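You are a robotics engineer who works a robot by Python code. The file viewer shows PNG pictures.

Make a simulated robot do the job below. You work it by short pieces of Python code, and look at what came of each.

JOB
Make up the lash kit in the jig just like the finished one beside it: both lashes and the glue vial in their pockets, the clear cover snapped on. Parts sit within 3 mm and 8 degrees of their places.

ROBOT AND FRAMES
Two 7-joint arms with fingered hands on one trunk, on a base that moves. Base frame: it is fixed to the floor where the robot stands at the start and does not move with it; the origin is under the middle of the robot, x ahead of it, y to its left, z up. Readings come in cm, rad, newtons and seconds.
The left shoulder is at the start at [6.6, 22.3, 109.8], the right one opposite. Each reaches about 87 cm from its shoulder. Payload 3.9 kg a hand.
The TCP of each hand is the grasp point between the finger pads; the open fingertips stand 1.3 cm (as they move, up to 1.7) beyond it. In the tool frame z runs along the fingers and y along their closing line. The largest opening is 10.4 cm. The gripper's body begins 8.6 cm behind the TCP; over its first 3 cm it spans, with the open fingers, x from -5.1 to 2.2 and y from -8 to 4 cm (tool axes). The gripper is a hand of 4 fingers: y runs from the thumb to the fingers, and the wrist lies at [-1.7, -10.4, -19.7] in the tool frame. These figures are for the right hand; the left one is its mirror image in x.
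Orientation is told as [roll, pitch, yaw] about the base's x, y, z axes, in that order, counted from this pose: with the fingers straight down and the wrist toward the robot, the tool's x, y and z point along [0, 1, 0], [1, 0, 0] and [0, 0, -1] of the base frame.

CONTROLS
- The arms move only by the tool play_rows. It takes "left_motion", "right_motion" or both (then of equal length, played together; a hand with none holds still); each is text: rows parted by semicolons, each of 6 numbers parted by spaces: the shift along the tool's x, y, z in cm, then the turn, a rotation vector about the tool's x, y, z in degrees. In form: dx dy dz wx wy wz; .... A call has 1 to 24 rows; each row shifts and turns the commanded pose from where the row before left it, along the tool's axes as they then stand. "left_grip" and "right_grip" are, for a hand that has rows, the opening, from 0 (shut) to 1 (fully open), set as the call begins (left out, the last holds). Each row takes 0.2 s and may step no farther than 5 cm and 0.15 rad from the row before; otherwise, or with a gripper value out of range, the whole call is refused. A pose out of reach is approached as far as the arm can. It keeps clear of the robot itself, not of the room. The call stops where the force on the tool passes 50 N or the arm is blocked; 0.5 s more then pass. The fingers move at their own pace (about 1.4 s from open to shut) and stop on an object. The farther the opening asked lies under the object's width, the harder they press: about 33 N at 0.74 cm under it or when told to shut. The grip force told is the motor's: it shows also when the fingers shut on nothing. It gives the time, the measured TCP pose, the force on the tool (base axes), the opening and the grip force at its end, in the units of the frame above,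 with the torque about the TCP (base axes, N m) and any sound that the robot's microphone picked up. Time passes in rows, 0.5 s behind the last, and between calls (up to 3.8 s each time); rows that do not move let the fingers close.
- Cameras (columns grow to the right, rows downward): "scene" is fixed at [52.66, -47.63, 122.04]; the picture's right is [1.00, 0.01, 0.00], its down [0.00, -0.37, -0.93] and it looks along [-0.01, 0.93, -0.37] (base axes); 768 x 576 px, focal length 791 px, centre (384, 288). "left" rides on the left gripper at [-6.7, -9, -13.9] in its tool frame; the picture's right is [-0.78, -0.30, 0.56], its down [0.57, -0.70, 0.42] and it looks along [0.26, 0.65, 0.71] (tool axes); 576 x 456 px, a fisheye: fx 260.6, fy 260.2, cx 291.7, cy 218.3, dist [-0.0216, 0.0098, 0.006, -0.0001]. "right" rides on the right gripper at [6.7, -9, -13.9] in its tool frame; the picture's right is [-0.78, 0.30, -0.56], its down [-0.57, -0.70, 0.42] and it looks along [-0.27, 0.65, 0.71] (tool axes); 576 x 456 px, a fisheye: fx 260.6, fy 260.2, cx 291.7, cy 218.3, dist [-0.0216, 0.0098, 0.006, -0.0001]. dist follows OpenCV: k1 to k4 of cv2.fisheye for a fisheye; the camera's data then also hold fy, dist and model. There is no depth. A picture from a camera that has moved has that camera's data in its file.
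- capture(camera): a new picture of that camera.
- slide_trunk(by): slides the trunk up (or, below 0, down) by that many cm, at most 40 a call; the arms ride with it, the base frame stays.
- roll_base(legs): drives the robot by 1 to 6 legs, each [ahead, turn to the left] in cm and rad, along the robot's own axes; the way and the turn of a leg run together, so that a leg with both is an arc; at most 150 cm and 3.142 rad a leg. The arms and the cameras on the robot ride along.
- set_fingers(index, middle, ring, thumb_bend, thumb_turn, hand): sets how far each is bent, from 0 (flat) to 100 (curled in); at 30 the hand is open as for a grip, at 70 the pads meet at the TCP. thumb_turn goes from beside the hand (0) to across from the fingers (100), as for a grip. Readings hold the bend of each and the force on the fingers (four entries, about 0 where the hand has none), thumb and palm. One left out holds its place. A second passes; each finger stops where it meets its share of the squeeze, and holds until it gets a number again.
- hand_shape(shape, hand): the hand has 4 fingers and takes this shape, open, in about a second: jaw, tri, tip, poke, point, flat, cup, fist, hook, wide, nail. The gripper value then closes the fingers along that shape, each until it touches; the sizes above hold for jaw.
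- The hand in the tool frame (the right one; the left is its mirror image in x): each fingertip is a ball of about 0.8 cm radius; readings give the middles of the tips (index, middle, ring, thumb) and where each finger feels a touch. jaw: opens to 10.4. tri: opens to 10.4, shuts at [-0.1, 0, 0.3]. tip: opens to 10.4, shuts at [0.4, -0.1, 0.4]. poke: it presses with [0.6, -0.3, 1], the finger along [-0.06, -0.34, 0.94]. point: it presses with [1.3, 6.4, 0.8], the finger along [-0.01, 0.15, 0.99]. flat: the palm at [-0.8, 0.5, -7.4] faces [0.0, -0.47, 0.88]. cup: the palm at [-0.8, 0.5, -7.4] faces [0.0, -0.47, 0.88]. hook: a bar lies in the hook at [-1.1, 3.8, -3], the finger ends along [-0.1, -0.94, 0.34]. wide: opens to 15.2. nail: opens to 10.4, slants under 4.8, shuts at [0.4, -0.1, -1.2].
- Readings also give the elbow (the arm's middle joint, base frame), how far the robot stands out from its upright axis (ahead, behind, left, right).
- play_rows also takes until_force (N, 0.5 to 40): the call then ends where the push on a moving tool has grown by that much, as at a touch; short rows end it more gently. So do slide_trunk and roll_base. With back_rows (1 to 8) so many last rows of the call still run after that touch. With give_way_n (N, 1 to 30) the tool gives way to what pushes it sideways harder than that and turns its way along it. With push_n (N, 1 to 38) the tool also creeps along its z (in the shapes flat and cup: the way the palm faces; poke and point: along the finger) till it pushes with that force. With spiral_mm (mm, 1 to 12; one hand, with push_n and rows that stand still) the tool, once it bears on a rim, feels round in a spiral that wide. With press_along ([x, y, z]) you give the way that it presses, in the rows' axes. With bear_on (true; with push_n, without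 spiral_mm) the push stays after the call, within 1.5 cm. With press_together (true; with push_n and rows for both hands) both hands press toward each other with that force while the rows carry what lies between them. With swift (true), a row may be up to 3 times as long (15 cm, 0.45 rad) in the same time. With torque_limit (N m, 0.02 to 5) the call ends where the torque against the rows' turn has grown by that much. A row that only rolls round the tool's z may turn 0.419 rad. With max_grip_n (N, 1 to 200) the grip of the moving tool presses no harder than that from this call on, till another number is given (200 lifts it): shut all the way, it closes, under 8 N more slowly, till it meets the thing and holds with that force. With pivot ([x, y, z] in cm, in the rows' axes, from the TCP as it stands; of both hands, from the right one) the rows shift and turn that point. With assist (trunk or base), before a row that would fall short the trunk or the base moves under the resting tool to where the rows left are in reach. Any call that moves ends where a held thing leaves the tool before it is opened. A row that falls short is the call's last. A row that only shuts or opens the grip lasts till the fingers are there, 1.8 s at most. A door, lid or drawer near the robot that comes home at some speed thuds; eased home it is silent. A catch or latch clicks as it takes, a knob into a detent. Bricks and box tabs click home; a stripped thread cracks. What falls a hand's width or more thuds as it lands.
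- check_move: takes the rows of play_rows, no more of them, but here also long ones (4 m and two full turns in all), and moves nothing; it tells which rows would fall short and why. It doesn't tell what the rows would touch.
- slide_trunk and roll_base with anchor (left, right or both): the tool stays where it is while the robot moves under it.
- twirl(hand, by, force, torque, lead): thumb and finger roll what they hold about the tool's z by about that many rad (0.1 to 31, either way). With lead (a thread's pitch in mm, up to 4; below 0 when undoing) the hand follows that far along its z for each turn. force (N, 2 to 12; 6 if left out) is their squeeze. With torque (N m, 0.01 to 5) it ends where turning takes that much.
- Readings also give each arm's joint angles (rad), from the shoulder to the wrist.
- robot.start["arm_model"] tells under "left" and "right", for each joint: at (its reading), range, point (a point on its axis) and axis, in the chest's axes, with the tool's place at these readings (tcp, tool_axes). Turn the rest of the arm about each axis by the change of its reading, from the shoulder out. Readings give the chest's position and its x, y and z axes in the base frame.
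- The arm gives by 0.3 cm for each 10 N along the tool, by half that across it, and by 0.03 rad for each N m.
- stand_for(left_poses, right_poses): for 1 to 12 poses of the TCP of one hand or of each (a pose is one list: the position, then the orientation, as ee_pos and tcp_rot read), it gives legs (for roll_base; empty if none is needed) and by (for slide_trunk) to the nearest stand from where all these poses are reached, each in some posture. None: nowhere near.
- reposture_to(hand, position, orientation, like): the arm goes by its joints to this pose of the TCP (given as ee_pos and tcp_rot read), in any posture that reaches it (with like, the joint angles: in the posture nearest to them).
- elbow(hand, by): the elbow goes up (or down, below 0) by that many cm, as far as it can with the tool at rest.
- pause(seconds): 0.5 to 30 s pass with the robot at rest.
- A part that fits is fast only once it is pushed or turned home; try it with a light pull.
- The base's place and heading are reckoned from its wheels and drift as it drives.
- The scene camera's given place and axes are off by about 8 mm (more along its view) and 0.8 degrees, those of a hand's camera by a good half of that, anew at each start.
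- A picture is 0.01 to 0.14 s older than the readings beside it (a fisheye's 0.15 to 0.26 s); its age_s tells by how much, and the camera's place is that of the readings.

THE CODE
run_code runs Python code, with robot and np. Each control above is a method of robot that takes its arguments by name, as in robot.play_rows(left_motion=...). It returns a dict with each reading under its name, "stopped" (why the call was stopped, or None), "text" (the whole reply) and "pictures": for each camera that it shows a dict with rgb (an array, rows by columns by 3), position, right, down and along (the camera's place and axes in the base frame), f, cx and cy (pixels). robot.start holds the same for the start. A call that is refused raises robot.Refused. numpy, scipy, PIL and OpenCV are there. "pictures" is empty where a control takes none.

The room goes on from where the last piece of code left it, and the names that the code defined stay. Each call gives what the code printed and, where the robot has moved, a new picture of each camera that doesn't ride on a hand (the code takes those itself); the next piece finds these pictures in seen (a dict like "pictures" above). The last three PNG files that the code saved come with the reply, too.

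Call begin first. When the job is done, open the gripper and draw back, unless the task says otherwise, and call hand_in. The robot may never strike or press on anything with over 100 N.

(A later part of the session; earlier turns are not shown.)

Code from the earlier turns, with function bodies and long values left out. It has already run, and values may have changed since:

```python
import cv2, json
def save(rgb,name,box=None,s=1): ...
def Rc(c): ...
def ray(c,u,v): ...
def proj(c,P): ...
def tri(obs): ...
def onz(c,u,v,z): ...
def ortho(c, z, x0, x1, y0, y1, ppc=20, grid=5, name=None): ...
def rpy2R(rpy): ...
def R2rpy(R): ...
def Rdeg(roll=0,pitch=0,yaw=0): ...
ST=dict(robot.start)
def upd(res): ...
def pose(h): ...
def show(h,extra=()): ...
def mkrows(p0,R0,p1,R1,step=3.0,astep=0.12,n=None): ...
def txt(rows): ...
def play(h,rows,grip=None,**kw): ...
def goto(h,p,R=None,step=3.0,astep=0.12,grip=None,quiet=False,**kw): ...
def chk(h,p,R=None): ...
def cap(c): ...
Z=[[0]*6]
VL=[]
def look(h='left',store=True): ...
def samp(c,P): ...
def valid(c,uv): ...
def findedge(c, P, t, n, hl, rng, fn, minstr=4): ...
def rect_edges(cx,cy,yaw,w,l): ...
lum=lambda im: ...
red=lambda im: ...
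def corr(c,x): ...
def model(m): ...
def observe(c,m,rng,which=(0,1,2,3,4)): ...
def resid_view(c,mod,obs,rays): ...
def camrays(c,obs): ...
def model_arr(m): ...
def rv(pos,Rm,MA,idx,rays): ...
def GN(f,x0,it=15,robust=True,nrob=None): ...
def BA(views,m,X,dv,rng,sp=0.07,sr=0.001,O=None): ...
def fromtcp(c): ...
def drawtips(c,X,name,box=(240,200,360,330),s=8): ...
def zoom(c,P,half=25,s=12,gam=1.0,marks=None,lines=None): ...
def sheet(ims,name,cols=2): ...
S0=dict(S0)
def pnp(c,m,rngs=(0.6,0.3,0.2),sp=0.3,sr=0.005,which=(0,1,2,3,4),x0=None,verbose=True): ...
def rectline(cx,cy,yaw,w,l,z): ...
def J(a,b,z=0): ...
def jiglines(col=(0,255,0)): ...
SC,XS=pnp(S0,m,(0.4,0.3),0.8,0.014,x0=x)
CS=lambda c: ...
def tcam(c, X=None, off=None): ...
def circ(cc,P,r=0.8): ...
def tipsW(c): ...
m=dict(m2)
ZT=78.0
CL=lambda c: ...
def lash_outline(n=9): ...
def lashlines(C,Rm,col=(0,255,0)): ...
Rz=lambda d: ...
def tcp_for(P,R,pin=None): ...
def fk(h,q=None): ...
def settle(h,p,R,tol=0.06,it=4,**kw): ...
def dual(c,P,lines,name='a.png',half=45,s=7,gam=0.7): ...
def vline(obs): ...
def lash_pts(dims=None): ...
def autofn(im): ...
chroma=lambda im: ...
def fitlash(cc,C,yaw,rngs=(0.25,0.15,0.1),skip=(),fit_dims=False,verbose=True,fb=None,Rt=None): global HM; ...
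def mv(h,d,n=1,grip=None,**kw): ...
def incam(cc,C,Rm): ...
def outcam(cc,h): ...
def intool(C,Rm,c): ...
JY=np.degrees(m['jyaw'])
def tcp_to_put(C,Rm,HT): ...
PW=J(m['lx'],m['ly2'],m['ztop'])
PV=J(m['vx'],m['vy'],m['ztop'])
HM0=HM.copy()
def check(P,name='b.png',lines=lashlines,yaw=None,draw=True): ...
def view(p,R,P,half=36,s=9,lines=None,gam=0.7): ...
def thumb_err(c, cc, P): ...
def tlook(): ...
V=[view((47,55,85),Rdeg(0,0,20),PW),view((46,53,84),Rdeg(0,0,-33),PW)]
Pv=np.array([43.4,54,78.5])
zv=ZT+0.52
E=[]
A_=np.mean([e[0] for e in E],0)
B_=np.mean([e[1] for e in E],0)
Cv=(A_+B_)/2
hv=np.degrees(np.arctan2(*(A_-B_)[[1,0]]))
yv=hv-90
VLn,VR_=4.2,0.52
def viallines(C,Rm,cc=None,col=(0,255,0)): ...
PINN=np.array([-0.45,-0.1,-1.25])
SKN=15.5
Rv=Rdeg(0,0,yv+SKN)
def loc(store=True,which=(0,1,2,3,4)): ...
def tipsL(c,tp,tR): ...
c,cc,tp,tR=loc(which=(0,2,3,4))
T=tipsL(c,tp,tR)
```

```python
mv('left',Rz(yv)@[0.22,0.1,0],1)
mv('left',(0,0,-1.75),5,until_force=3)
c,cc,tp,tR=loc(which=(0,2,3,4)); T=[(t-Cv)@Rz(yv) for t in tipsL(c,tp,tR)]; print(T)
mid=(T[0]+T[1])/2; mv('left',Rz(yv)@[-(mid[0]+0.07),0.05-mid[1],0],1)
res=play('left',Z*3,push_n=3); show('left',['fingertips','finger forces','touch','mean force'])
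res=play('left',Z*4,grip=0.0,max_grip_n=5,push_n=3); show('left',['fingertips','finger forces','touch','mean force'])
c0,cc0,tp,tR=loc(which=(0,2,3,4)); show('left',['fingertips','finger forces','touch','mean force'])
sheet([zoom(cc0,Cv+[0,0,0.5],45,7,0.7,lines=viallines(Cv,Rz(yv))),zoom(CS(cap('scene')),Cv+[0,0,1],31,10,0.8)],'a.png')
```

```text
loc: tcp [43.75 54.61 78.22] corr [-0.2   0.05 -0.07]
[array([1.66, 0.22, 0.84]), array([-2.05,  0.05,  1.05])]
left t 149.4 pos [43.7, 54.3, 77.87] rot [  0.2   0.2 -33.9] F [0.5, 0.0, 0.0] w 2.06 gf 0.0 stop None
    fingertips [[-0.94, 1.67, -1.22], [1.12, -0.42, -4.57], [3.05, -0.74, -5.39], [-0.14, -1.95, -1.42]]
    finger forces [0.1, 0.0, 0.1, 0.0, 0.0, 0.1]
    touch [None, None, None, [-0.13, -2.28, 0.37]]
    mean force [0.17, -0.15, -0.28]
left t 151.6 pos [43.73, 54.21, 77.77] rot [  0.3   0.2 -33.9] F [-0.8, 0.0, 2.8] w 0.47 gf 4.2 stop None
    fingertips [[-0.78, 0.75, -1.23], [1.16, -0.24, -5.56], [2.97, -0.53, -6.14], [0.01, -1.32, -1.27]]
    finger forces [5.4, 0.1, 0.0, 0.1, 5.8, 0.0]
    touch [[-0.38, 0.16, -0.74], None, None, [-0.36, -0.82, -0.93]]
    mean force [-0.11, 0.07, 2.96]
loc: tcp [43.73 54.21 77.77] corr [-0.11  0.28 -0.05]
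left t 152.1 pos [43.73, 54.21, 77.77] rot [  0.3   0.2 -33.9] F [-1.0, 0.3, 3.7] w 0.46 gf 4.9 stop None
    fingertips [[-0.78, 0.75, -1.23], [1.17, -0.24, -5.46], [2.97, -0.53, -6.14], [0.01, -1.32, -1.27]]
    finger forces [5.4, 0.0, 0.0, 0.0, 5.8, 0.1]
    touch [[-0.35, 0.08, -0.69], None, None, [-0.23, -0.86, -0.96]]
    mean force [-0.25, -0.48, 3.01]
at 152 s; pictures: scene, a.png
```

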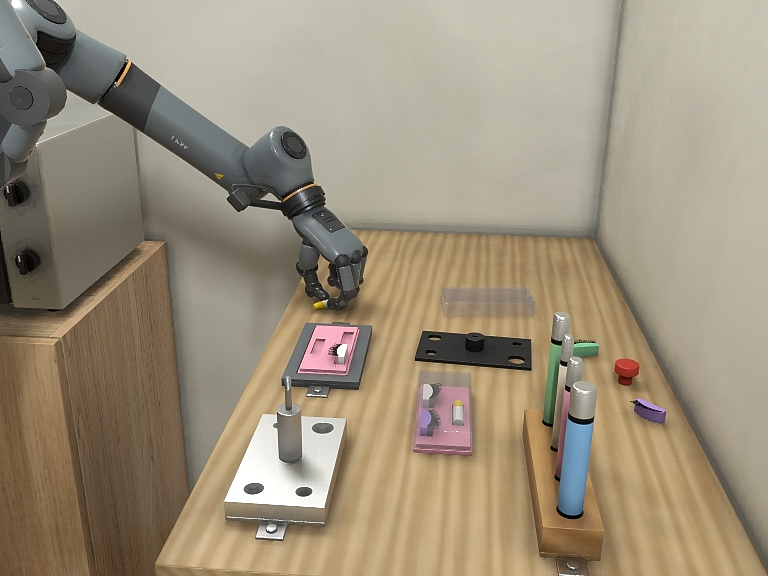

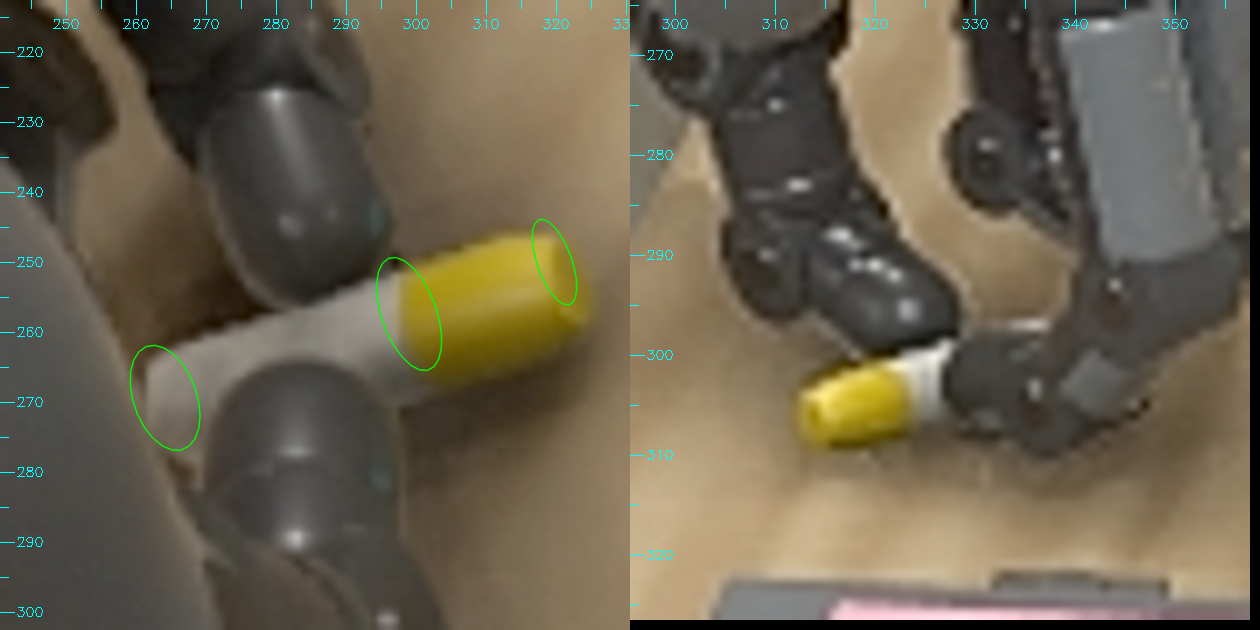

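```python
res=play('left',[[0,0,-0.4,0,0,0]]*2+[[0,0,-0.8,0,0,0]]*2); show('left',['fingertips','finger forces','touch'])
c1,cc1,tp,tR=loc(which=(0,2,3,4)); show('left',['fingertips','finger forces','touch'])
P=tp+tR@[-0.4,-0.3,-0.8]
sheet([zoom(cc1,P,45,8,0.7),zoom(CS(cap('scene')),P,30,12,0.8)],'a.png')
```

```text
left t 153.4 pos [43.62, 54.3, 80.1] rot [  0.2   0.3 -33.9] F [-0.1, 0.4, 0.4] w 0.43 gf 5.3 stop None
    fingertips [[-0.84, 0.84, -1.09], [1.17, -0.24, -5.46], [2.97, -0.53, -6.14], [0.01, -1.32, -1.27]]
    finger forces [5.2, 0.0, 0.0, 0.0, 4.9, 0.0]
    touch [[-0.42, 0.37, -0.63], None, None, [-0.3, -0.76, -0.78]]
loc: tcp [43.62 54.35 80.1 ] corr [-0.1   0.23 -0.07]
left t 153.9 pos [43.62, 54.35, 80.1] rot [  0.2   0.2 -33.9] F [-0.5, 0.2, 0.0] w 0.43 gf 5.5 stop None
    fingertips [[-0.84, 0.84, -1.09], [1.17, -0.24, -5.46], [2.97, -0.53, -6.14], [0.01, -1.32, -1.27]]
    finger forces [5.2, 0.1, 0.0, 0.0, 4.8, 0.0]
    touch [[-0.39, 0.27, -0.61], None, None, [-0.27, -0.72, -0.78]]
at 154 s; pictures: scene, a.png
```

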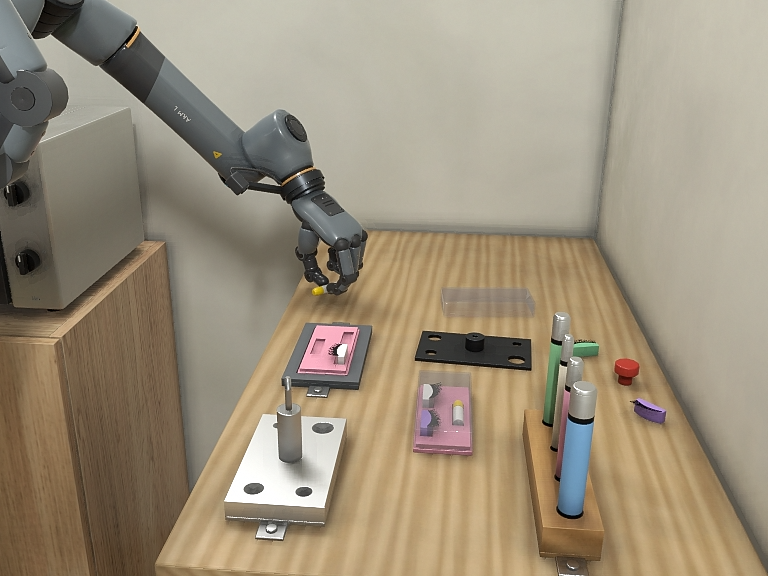

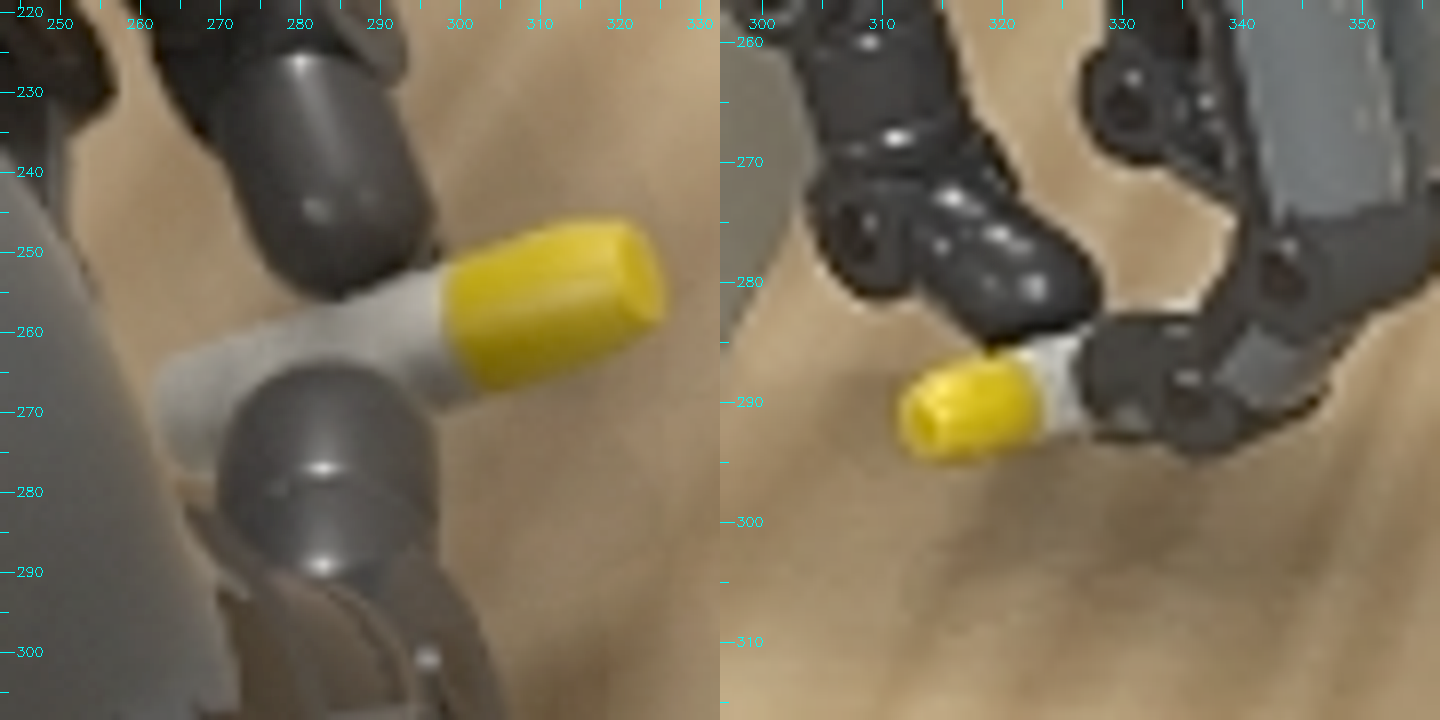

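```python
VLn=4.24
Aw,Bw=onz(cc0,266.3,269.8,zv),onz(cc0,322.6,253.0,zv); print(Aw,Bw,np.linalg.norm(Aw-Bw))
Cv0=(Aw+Bw)/2; yv0=np.degrees(np.arctan2(*(Aw-Bw)[[1,0]]))-90; print(Cv0,yv0)
HELD=incam(cc0,Cv0,Rz(yv0))
Ct,Rt=outcam(CL(c0),HELD); HT=intool(Ct,Rt,c0); print(HT[0])
mv('left',(0,0,3),4)
PVc=PV+[0,0,0.52]
p,R=tcp_to_put(PVc+[0,0,4],Rz(JY),HT); goto('left',p,R,step=1.5,astep=0.07); show('left',['finger forces','elbow'])
p,R=tcp_to_put(PVc+[0,0,1.8],Rz(JY),HT); settle('left',p,R,tol=0.12,it=2)
HM=HM0.copy(); cv2.fillPoly(HM,[np.array([(255,215),(300,215),(330,240),(330,270),(305,290),(322,340),(255,340)],np.int32)],1); HMv=HM
c,cc,e,ea=check(PVc,lines=viallines)
save(c['rgb'],'a.png',s=2)
```

```text
[44.54 55.37 78.52] [41.28 52.77 78.52] 4.1758585521226035
[42.91 54.07 78.52] -51.386497474522386
[-0.74 -0.36 -0.81]
left t 157.9 pos [43.85, 39.15, 82.96] rot [ 0.1  0.2 13.5] F [-0.9, 0.3, -0.5] w 0.39 gf 5.0 stop None
left t 157.9 pos [43.85, 39.15, 82.96] rot [ 0.1  0.2 13.5] F [-0.9, 0.3, -0.5] w 0.39 gf 5.0 stop None
    finger forces [5.0, 0.0, 0.0, 0.0, 4.7, 0.0]
    elbow [6.36, 48.36, 123.1]
left t 159.4 pos [43.48, 39.26, 80.97] rot [ 0.4 -0.3 14. ] F [0.4, -0.3, 1.1] w 0.39 gf 4.4 stop None
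part - pocket (jig axes) [-0.1  -0.02  1.85] ang [ 0.23 -0.32  0.12] | tcp [43.48 39.25 80.96] pnp [-0.    0.08 -0.04] ff [5.0, 0.0, 0.0, 0.1, 4.8, 0.0] mF [0.06, -0.09, -0.13]
at 160 s; pictures: scene, b.png, a.png
```

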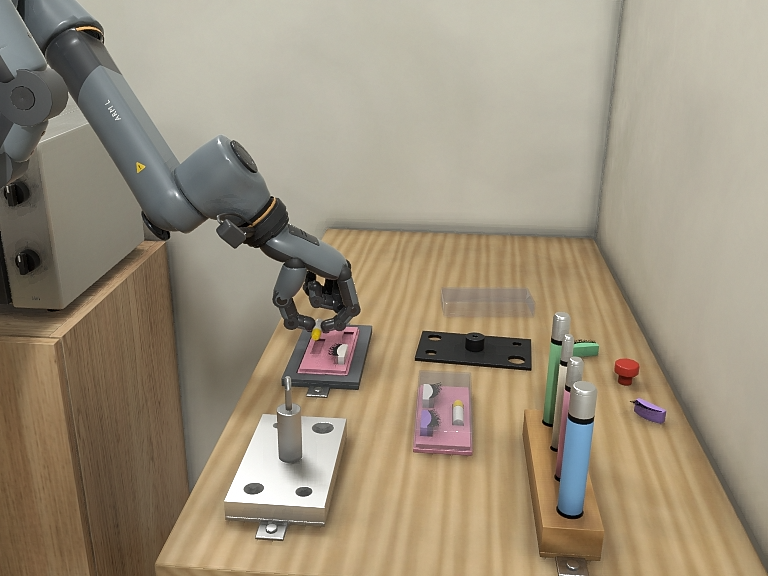

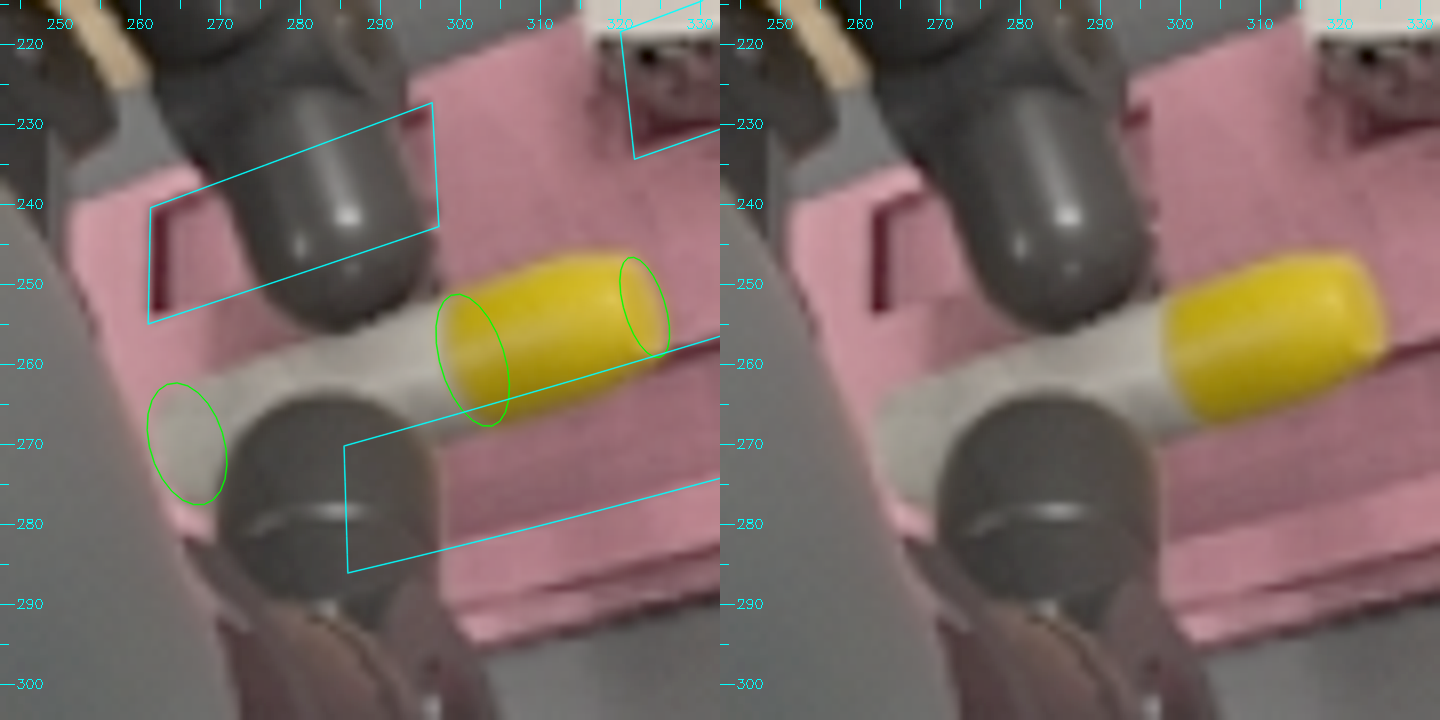

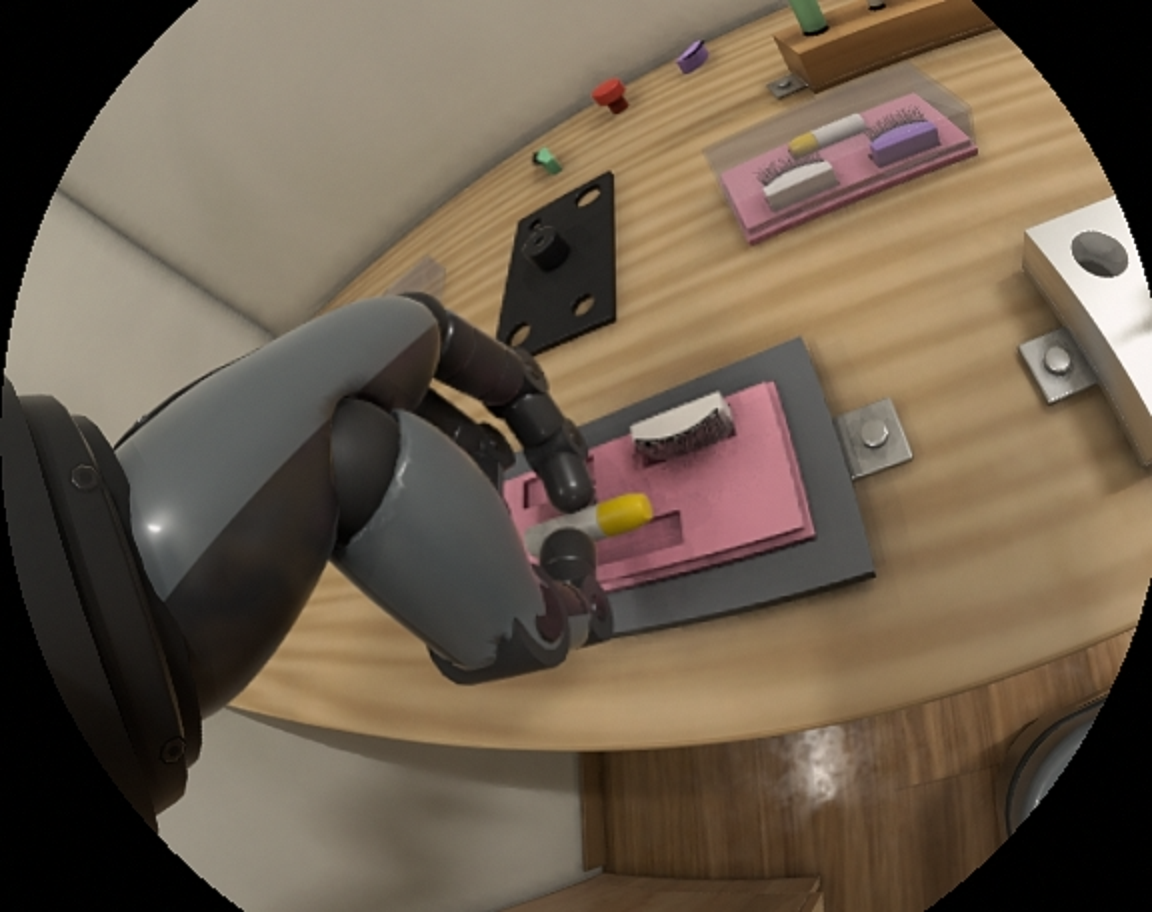

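```python
mv('left',Rz(JY)@[-e[0],-e[1],0.6-e[2]],4,until_force=2.5); c,cc,e,ea=check(PVc,lines=viallines,draw=False)
mv('left',Rz(JY)@[-e[0],-e[1],0.22-e[2]],2,until_force=2.5); c,cc,e,ea=check(PVc,lines=viallines,draw=False)
mv('left',Rz(JY)@[-e[0],-e[1],0],1); c,cc,e,ea=check(PVc,lines=viallines,draw=False)
mv('left',(0,0,-0.4),8,until_force=2.0); show('left',['touch']); c,cc,e,ea=check(PVc,lines=viallines)
```

```text
part - pocket (jig axes) [0.02 0.11 0.62] ang [ 0.27 -0.31 -0.03] | tcp [43.62 39.37 79.66] pnp [-0.05  0.08 -0.11] ff [5.3, 0.1, 0.0, 0.0, 4.9, 0.0] mF [0.33, 0.48, -0.16]
part - pocket (jig axes) [ 0.1  -0.1   0.22] ang [ 0.31 -0.26  0.15] | tcp [43.78 39.17 79.28] pnp [ 0.01  0.12 -0.14] ff [5.3, 0.1, 0.0, 0.0, 5.0, 0.0] mF [-0.38, 0.04, -0.17]
part - pocket (jig axes) [-0.06  0.06  0.21] ang [ 0.34 -0.28  0.19] | tcp [43.6  39.29 79.38] pnp [ 0.04  0.16 -0.03] ff [5.3, 0.0, 0.0, 0.0, 5.0, 0.0] mF [-0.59, -0.09, 0.13]
left t 165.7 pos [43.56, 39.28, 79.1] rot [ 0.4 -0.3 14. ] F [0.5, 0.5, 0.9] w 0.38 gf 4.7 stop stopped in row 6 (left hand): the force on the tool changed by as much as was asked; the commanded pose now lies on the row's line, as far along as the tool got
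    touch [[-0.41, 0.33, -0.7], None, None, [-0.29, -0.82, -0.74]]
part - pocket (jig axes) [-0.12  0.03  0.05] ang [ 0.35 -0.28  0.15] | tcp [43.57 39.29 79.1 ] pnp [-0.    0.13 -0.14] ff [5.5, 0.1, 0.1, 0.0, 6.0, 0.0] mF [0.01, 0.1, 0.65]
at 166 s; pictures: scene, b.png
```

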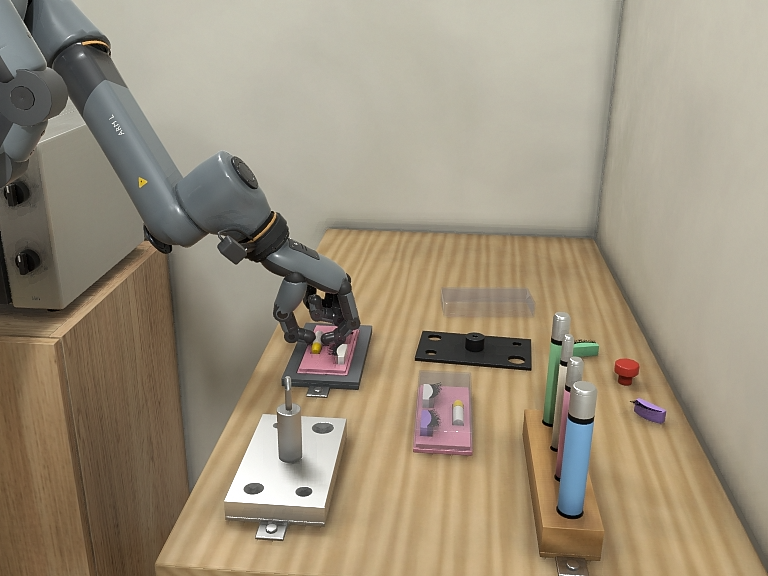

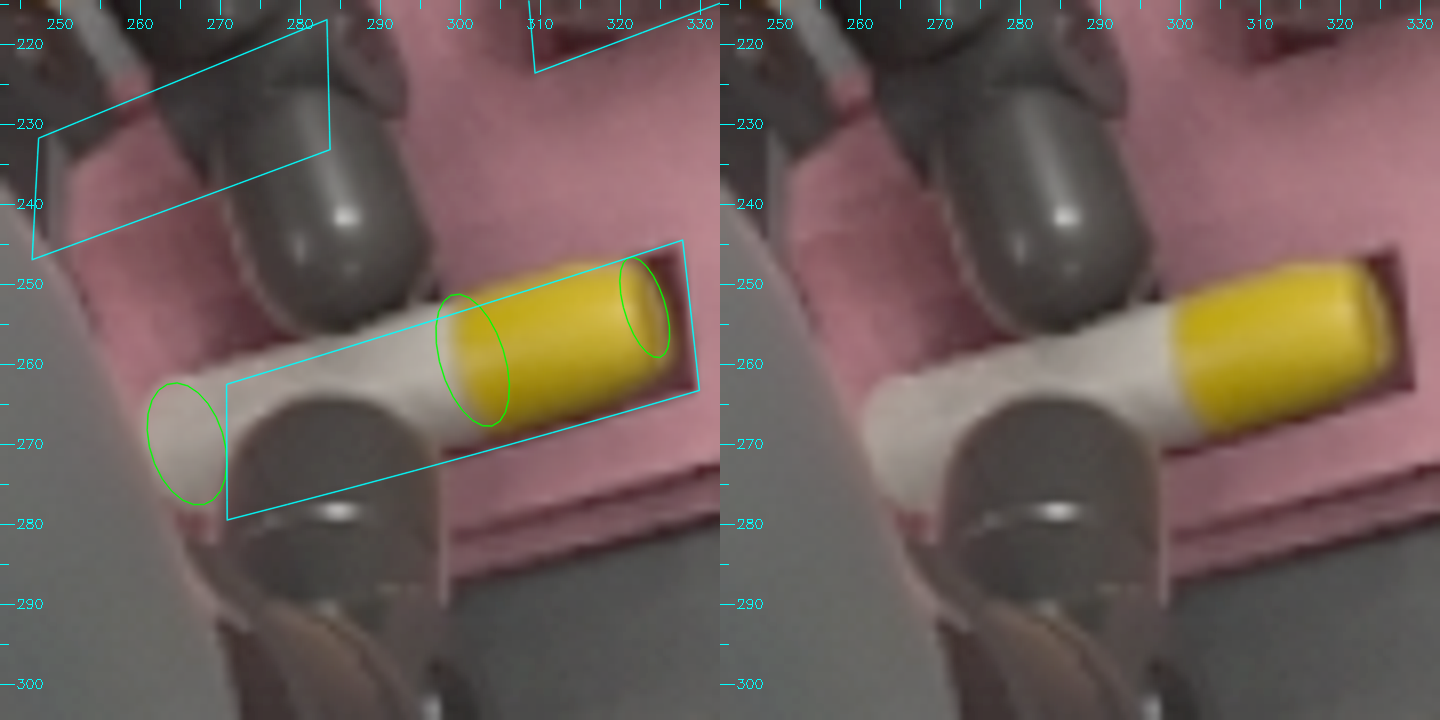

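```python
mv('left',Rz(JY)@[0,0,0.1],1)
mv('left',Rz(JY)@[0.08,-0.1,0],2); c,cc,e,ea=check(PVc,lines=viallines,name='a.png')
mv('left',(0,0,-0.3),6,until_force=2.0); show('left',['touch']); c,cc,e,ea=check(PVc,lines=viallines)
```

```text
part - pocket (jig axes) [-0.09 -0.14  0.15] ang [ 0.32 -0.27  0.12] | tcp [43.52 39.11 79.23] pnp [-0.02  0.09 -0.07] ff [5.8, 0.1, 0.0, 0.1, 5.4, 0.0] mF [0.22, 0.21, 0.0]
left t 170.1 pos [43.55, 39.08, 79.08] rot [ 0.4 -0.3 14. ] F [0.5, -0.9, 0.6] w 0.38 gf 5.1 stop stopped in row 6 (left hand): the force on the tool changed by as much as was asked; the commanded pose now lies on the row's line, as far along as the tool got
    touch [[-0.38, 0.22, -0.57], None, None, [-0.29, -0.79, -0.79]]
part - pocket (jig axes) [ 0.03 -0.15 -0.03] ang [ 0.3  -0.32  0.1 ] | tcp [43.55 39.08 79.08] pnp [-0.02  0.06 -0.01] ff [5.8, 0.0, 0.1, 0.0, 6.2, 0.1] mF [-0.57, 0.7, 0.93]
at 171 s; pictures: scene, a.png, b.png
```

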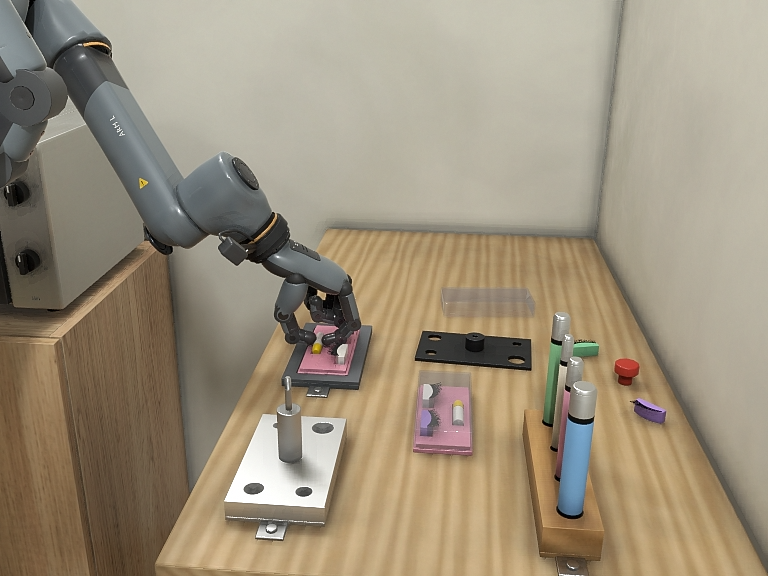

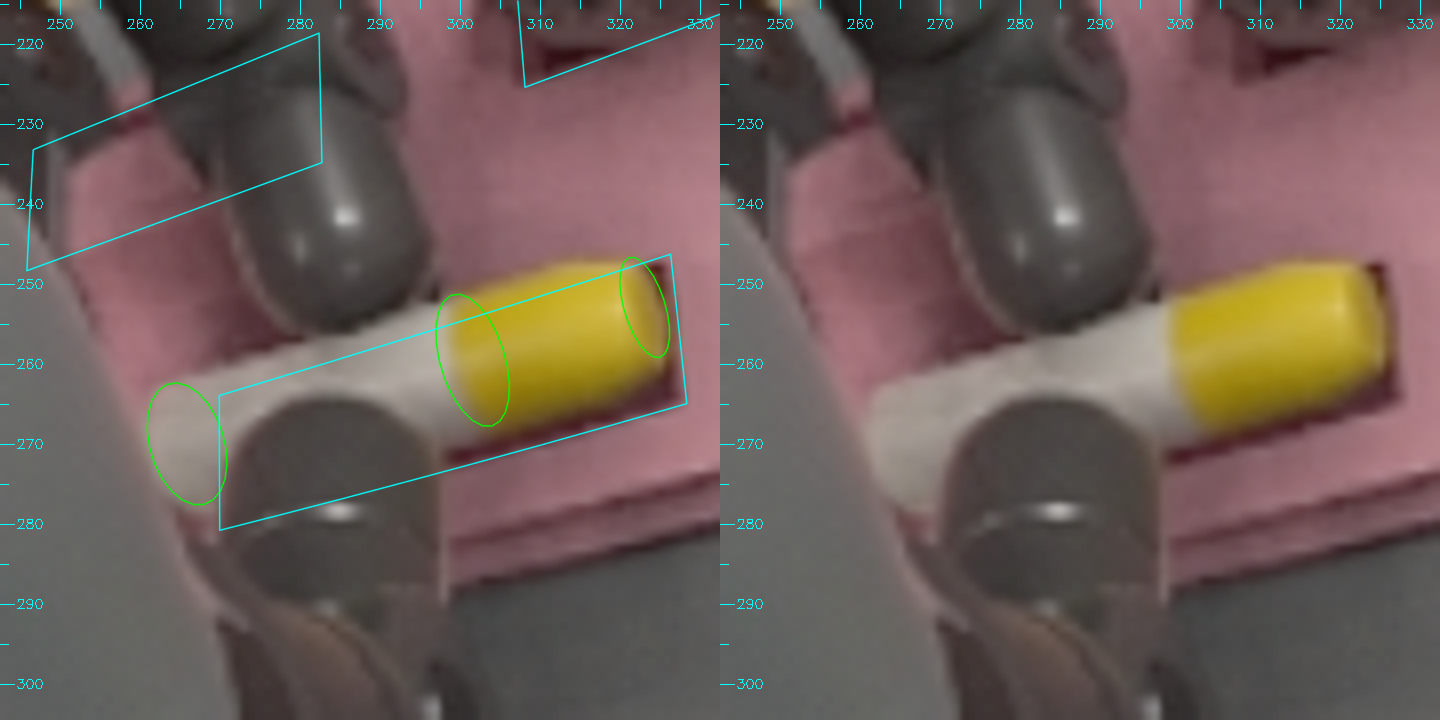

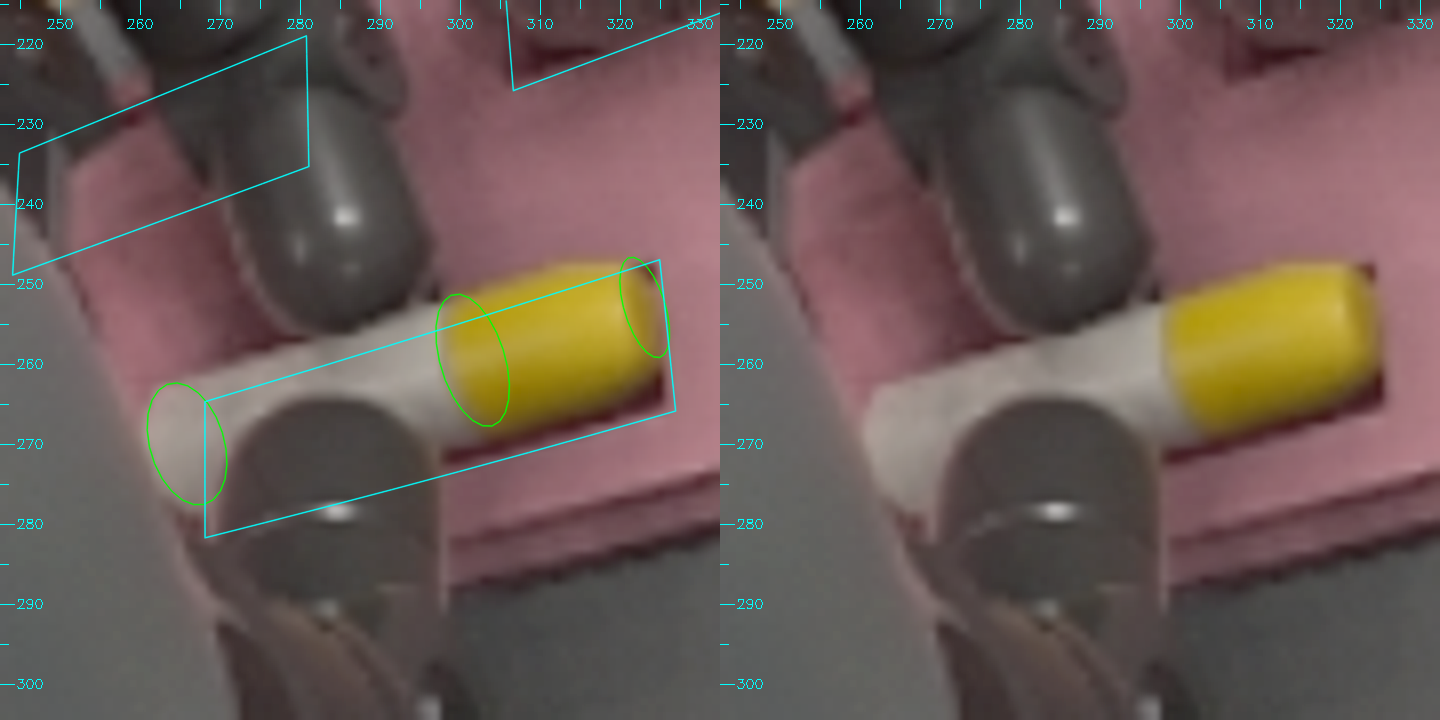

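```python
mv('left',Rz(JY)@[0,0.06,0],1); c,cc,e,ea=check(PVc,lines=viallines,name='a.png')
if -0.14<e[1]<-0.0:
    play('left',Z*2,grip=0.15); show('left',['finger forces'])
    c,cc,e,ea=check(PVc,lines=lambda C,R:viallines(PVc+[0,0,-0.4],Rz(JY)))
```

```text
part - pocket (jig axes) [ 0.02 -0.06 -0.02] ang [ 0.34 -0.29  0.11] | tcp [43.64 39.23 79.14] pnp [ 0.07  0.12 -0.05] ff [5.8, 0.1, 0.0, 0.1, 6.0, 0.0] mF [-0.31, -0.03, 0.42]
left t 172.8 pos [43.64, 39.23, 79.13] rot [ 0.4 -0.3 14. ] F [-0.4, -0.3, 0.4] w 1.52 gf 0.0 stop None
    finger forces [0.1, 0.0, 0.0, 0.1, 0.2, 0.0]
part - pocket (jig axes) [ 0.02 -0.06 -0.04] ang [ 0.33 -0.32  0.13] | tcp [43.64 39.23 79.13] pnp [ 0.08  0.12 -0.04] ff [0.1, 0.0, 0.0, 0.0, 0.1, 0.0] mF [0.11, 0.12, -0.09]
at 173 s; pictures: scene, a.png, b.png
```

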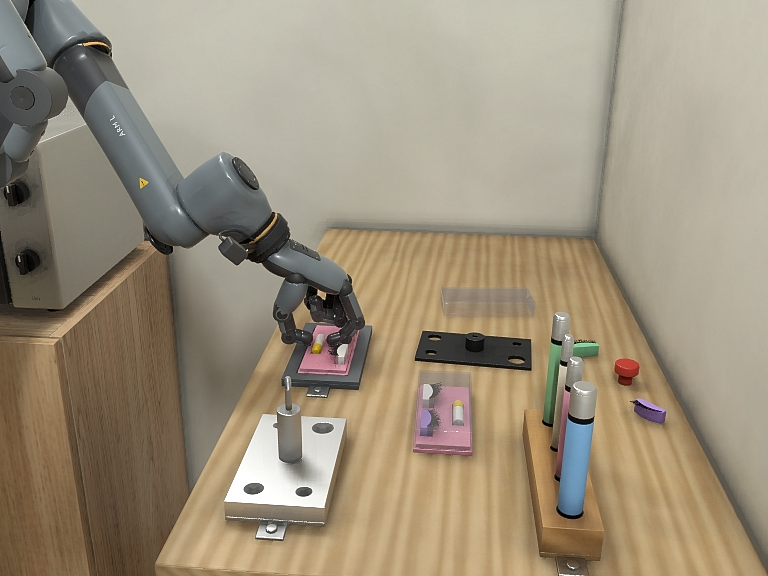

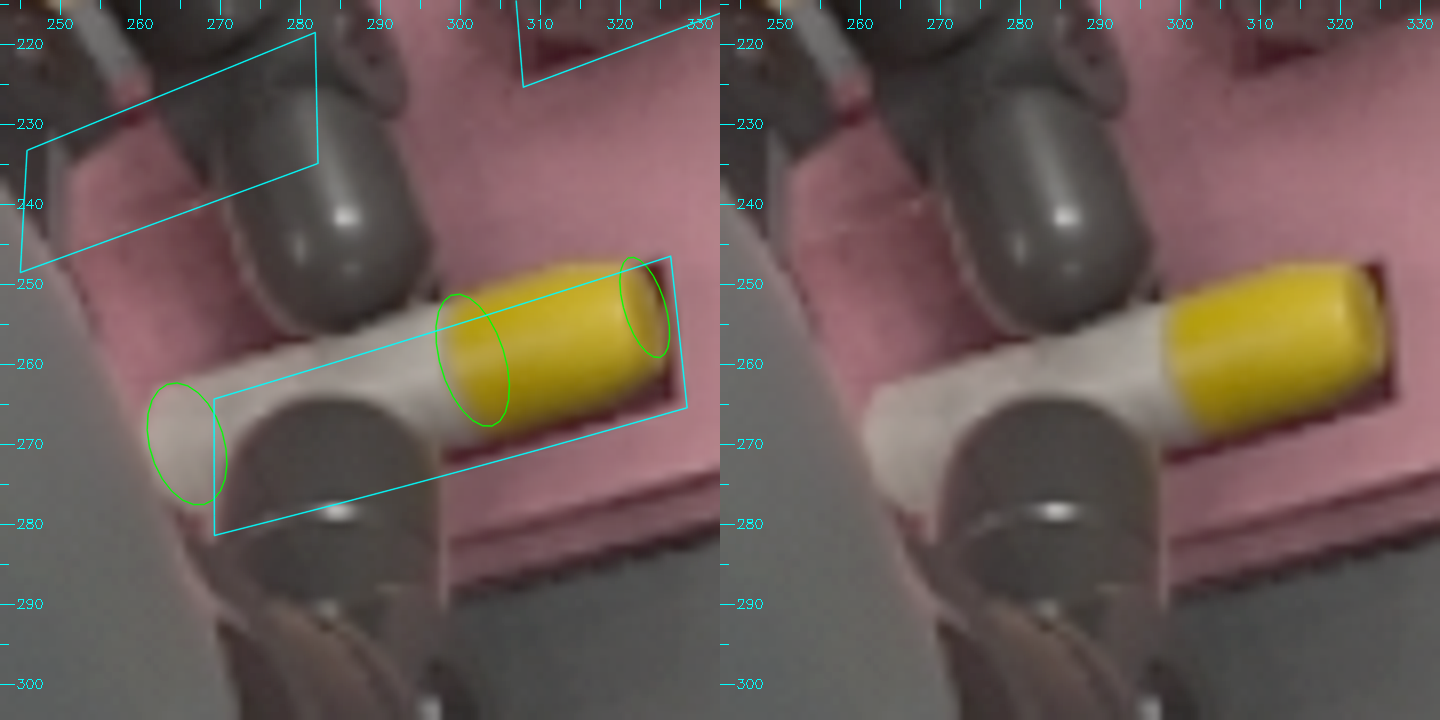

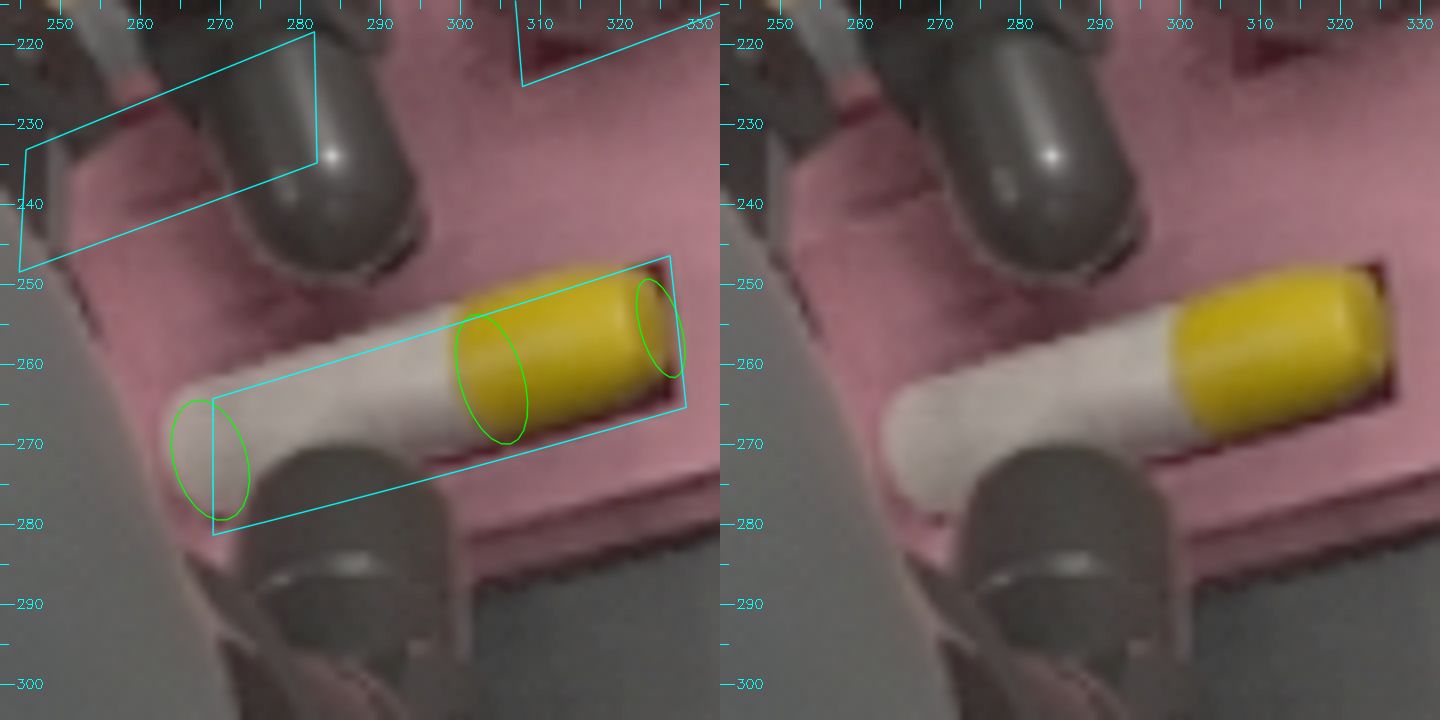

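```python
mv('left',(0,0,1.0),4); mv('left',(0,0,4),4); HM=HM0
V=[view((47,43,84.5),Rdeg(0,0,20),PV),view((51,39,85),Rdeg(0,0,-45),PV),view((52,44,86),Rdeg(0,-20,0),PV)]
sc=CS(cap('scene'))
L=viallines(PVc+[0,0,-0.4],Rz(JY))
sheet([zoom(v,PV,36,9,0.8,lines=L) for v in V]+[zoom(sc,PV+[1.5,-1,0.5],27,12,0.8)],'a.png')
```

```text
pnp n 59 med px 0.21 x [-0.03  0.22  0.06] [ 0.22  0.02 -0.01]
pnp n 34 med px 0.35 x [0.07 0.07 0.1 ] [ 0.09 -0.29 -0.13]
pnp n 49 med px 0.14 x [-0.06  0.04 -0.06] [ 0.02  0.2  -0.11]
at 184 s; pictures: scene, a.png
```

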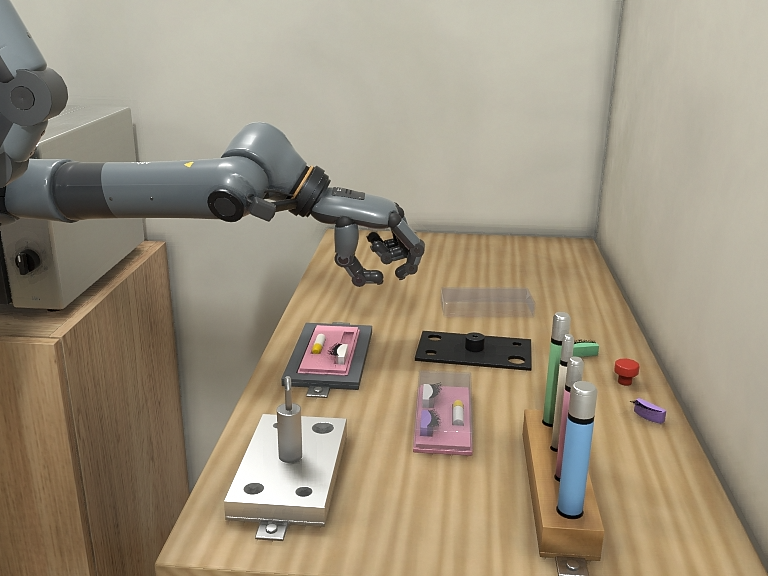

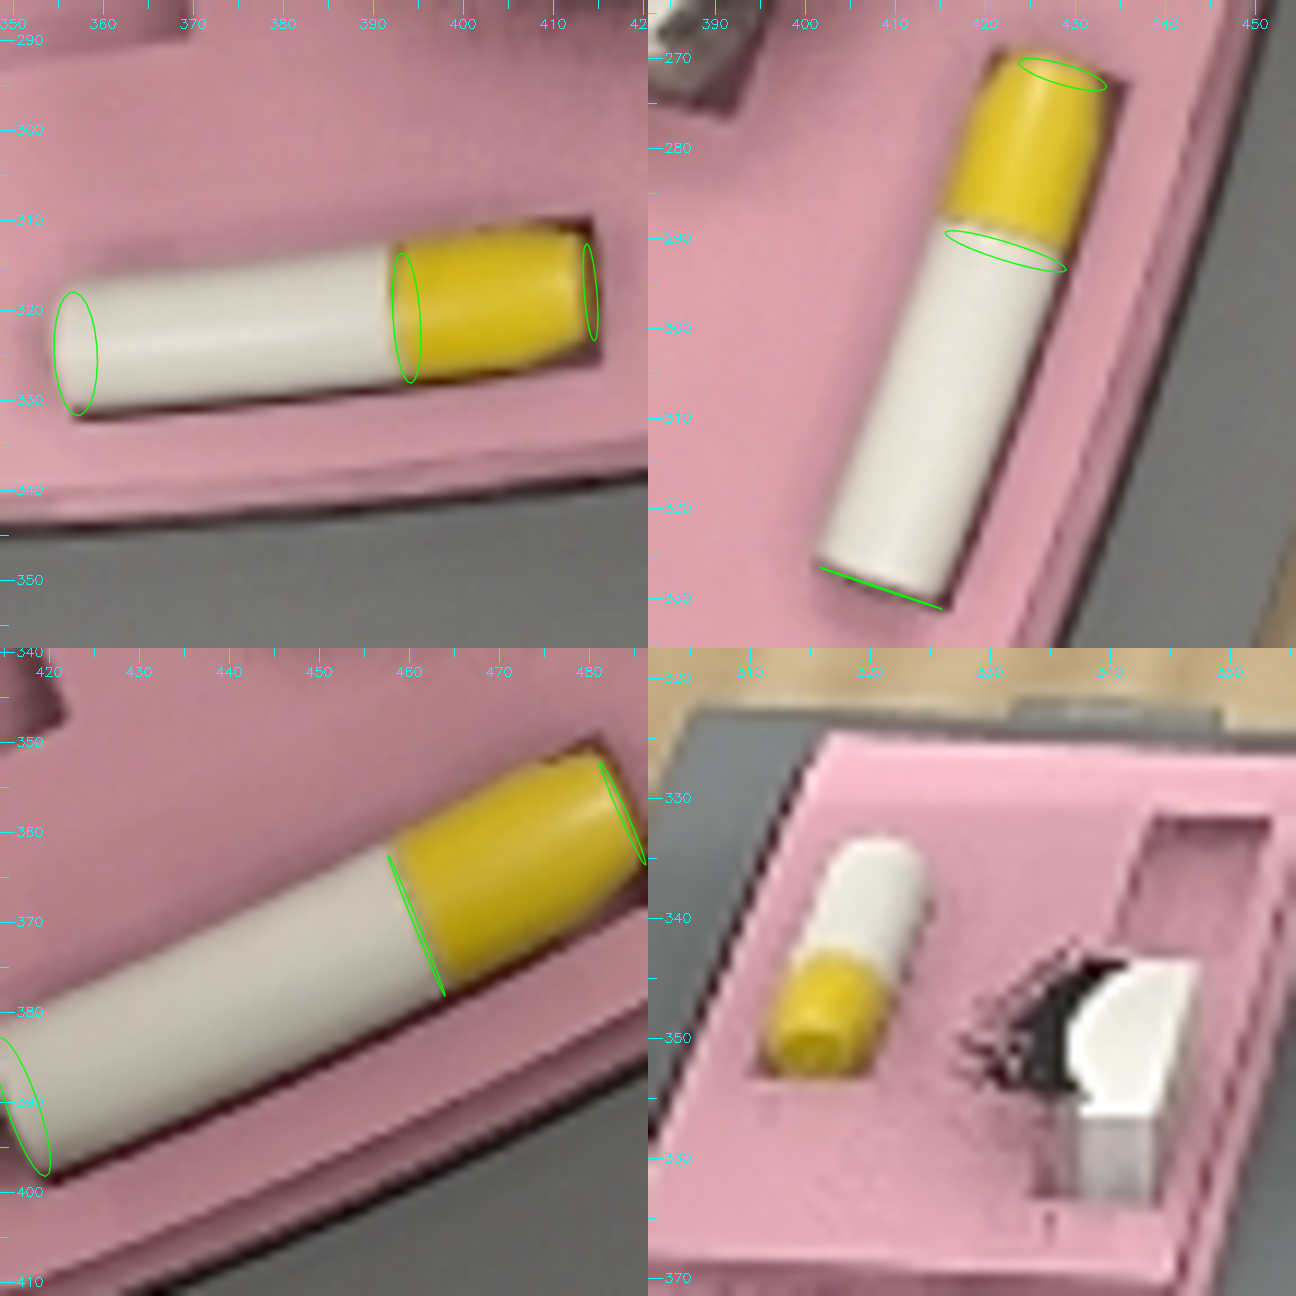

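```python
sc0=dict(cap('scene'))
SC,XS=pnp(dict(S0,cam='scene'),m,(0.4,0.3,0.2),0.8,0.014,x0=XS,which=(0,1,2,4))
sc=CS(sc0)
def vsil(cc,C,Rm):
    # silhouette lines of the cylinder
    a=Rm[:,1];d=C-cc['position'];n=np.cross(a,d);n/=np.linalg.norm(n)
    return [(np.linspace(C+s_*n*VR_+a*VLn/2,C+s_*n*VR_-a*1.2,6),(0,255,0)) for s_ in(1,-1)]
print('white end',(tri([(V[0],356.3,324),(V[1],408.5,328.2),(V[2],416.2,389.8)])[0]-PV)@Rz(JY))
print('cap end',(tri([(V[0],413.6,317),(V[1],427.5,271.3),(V[2],483,357.6)])[0]-PV)@Rz(JY))
ims=[zoom(sc,PV,16,20,0.8,lines=viallines(PV+[0,0,h],Rz(JY))+jiglines((0,255,255))[2:3]) for h in (0.12,0.3)]
ims.append(zoom(sc,PV,16,20,0.8)); ims.append(zoom(sc,(59.7,24,79),16,20,0.8))
sheet(ims,'a.png')
```

```text
pnp n 48 med px 0.11 x [ 0.05  0.5  -0.99] [ 0.06 -0.12 -0.93]
white end [0.   2.09 0.35]
cap end [ 0.05 -2.1   0.19]
at 184 s; pictures: a.png
```

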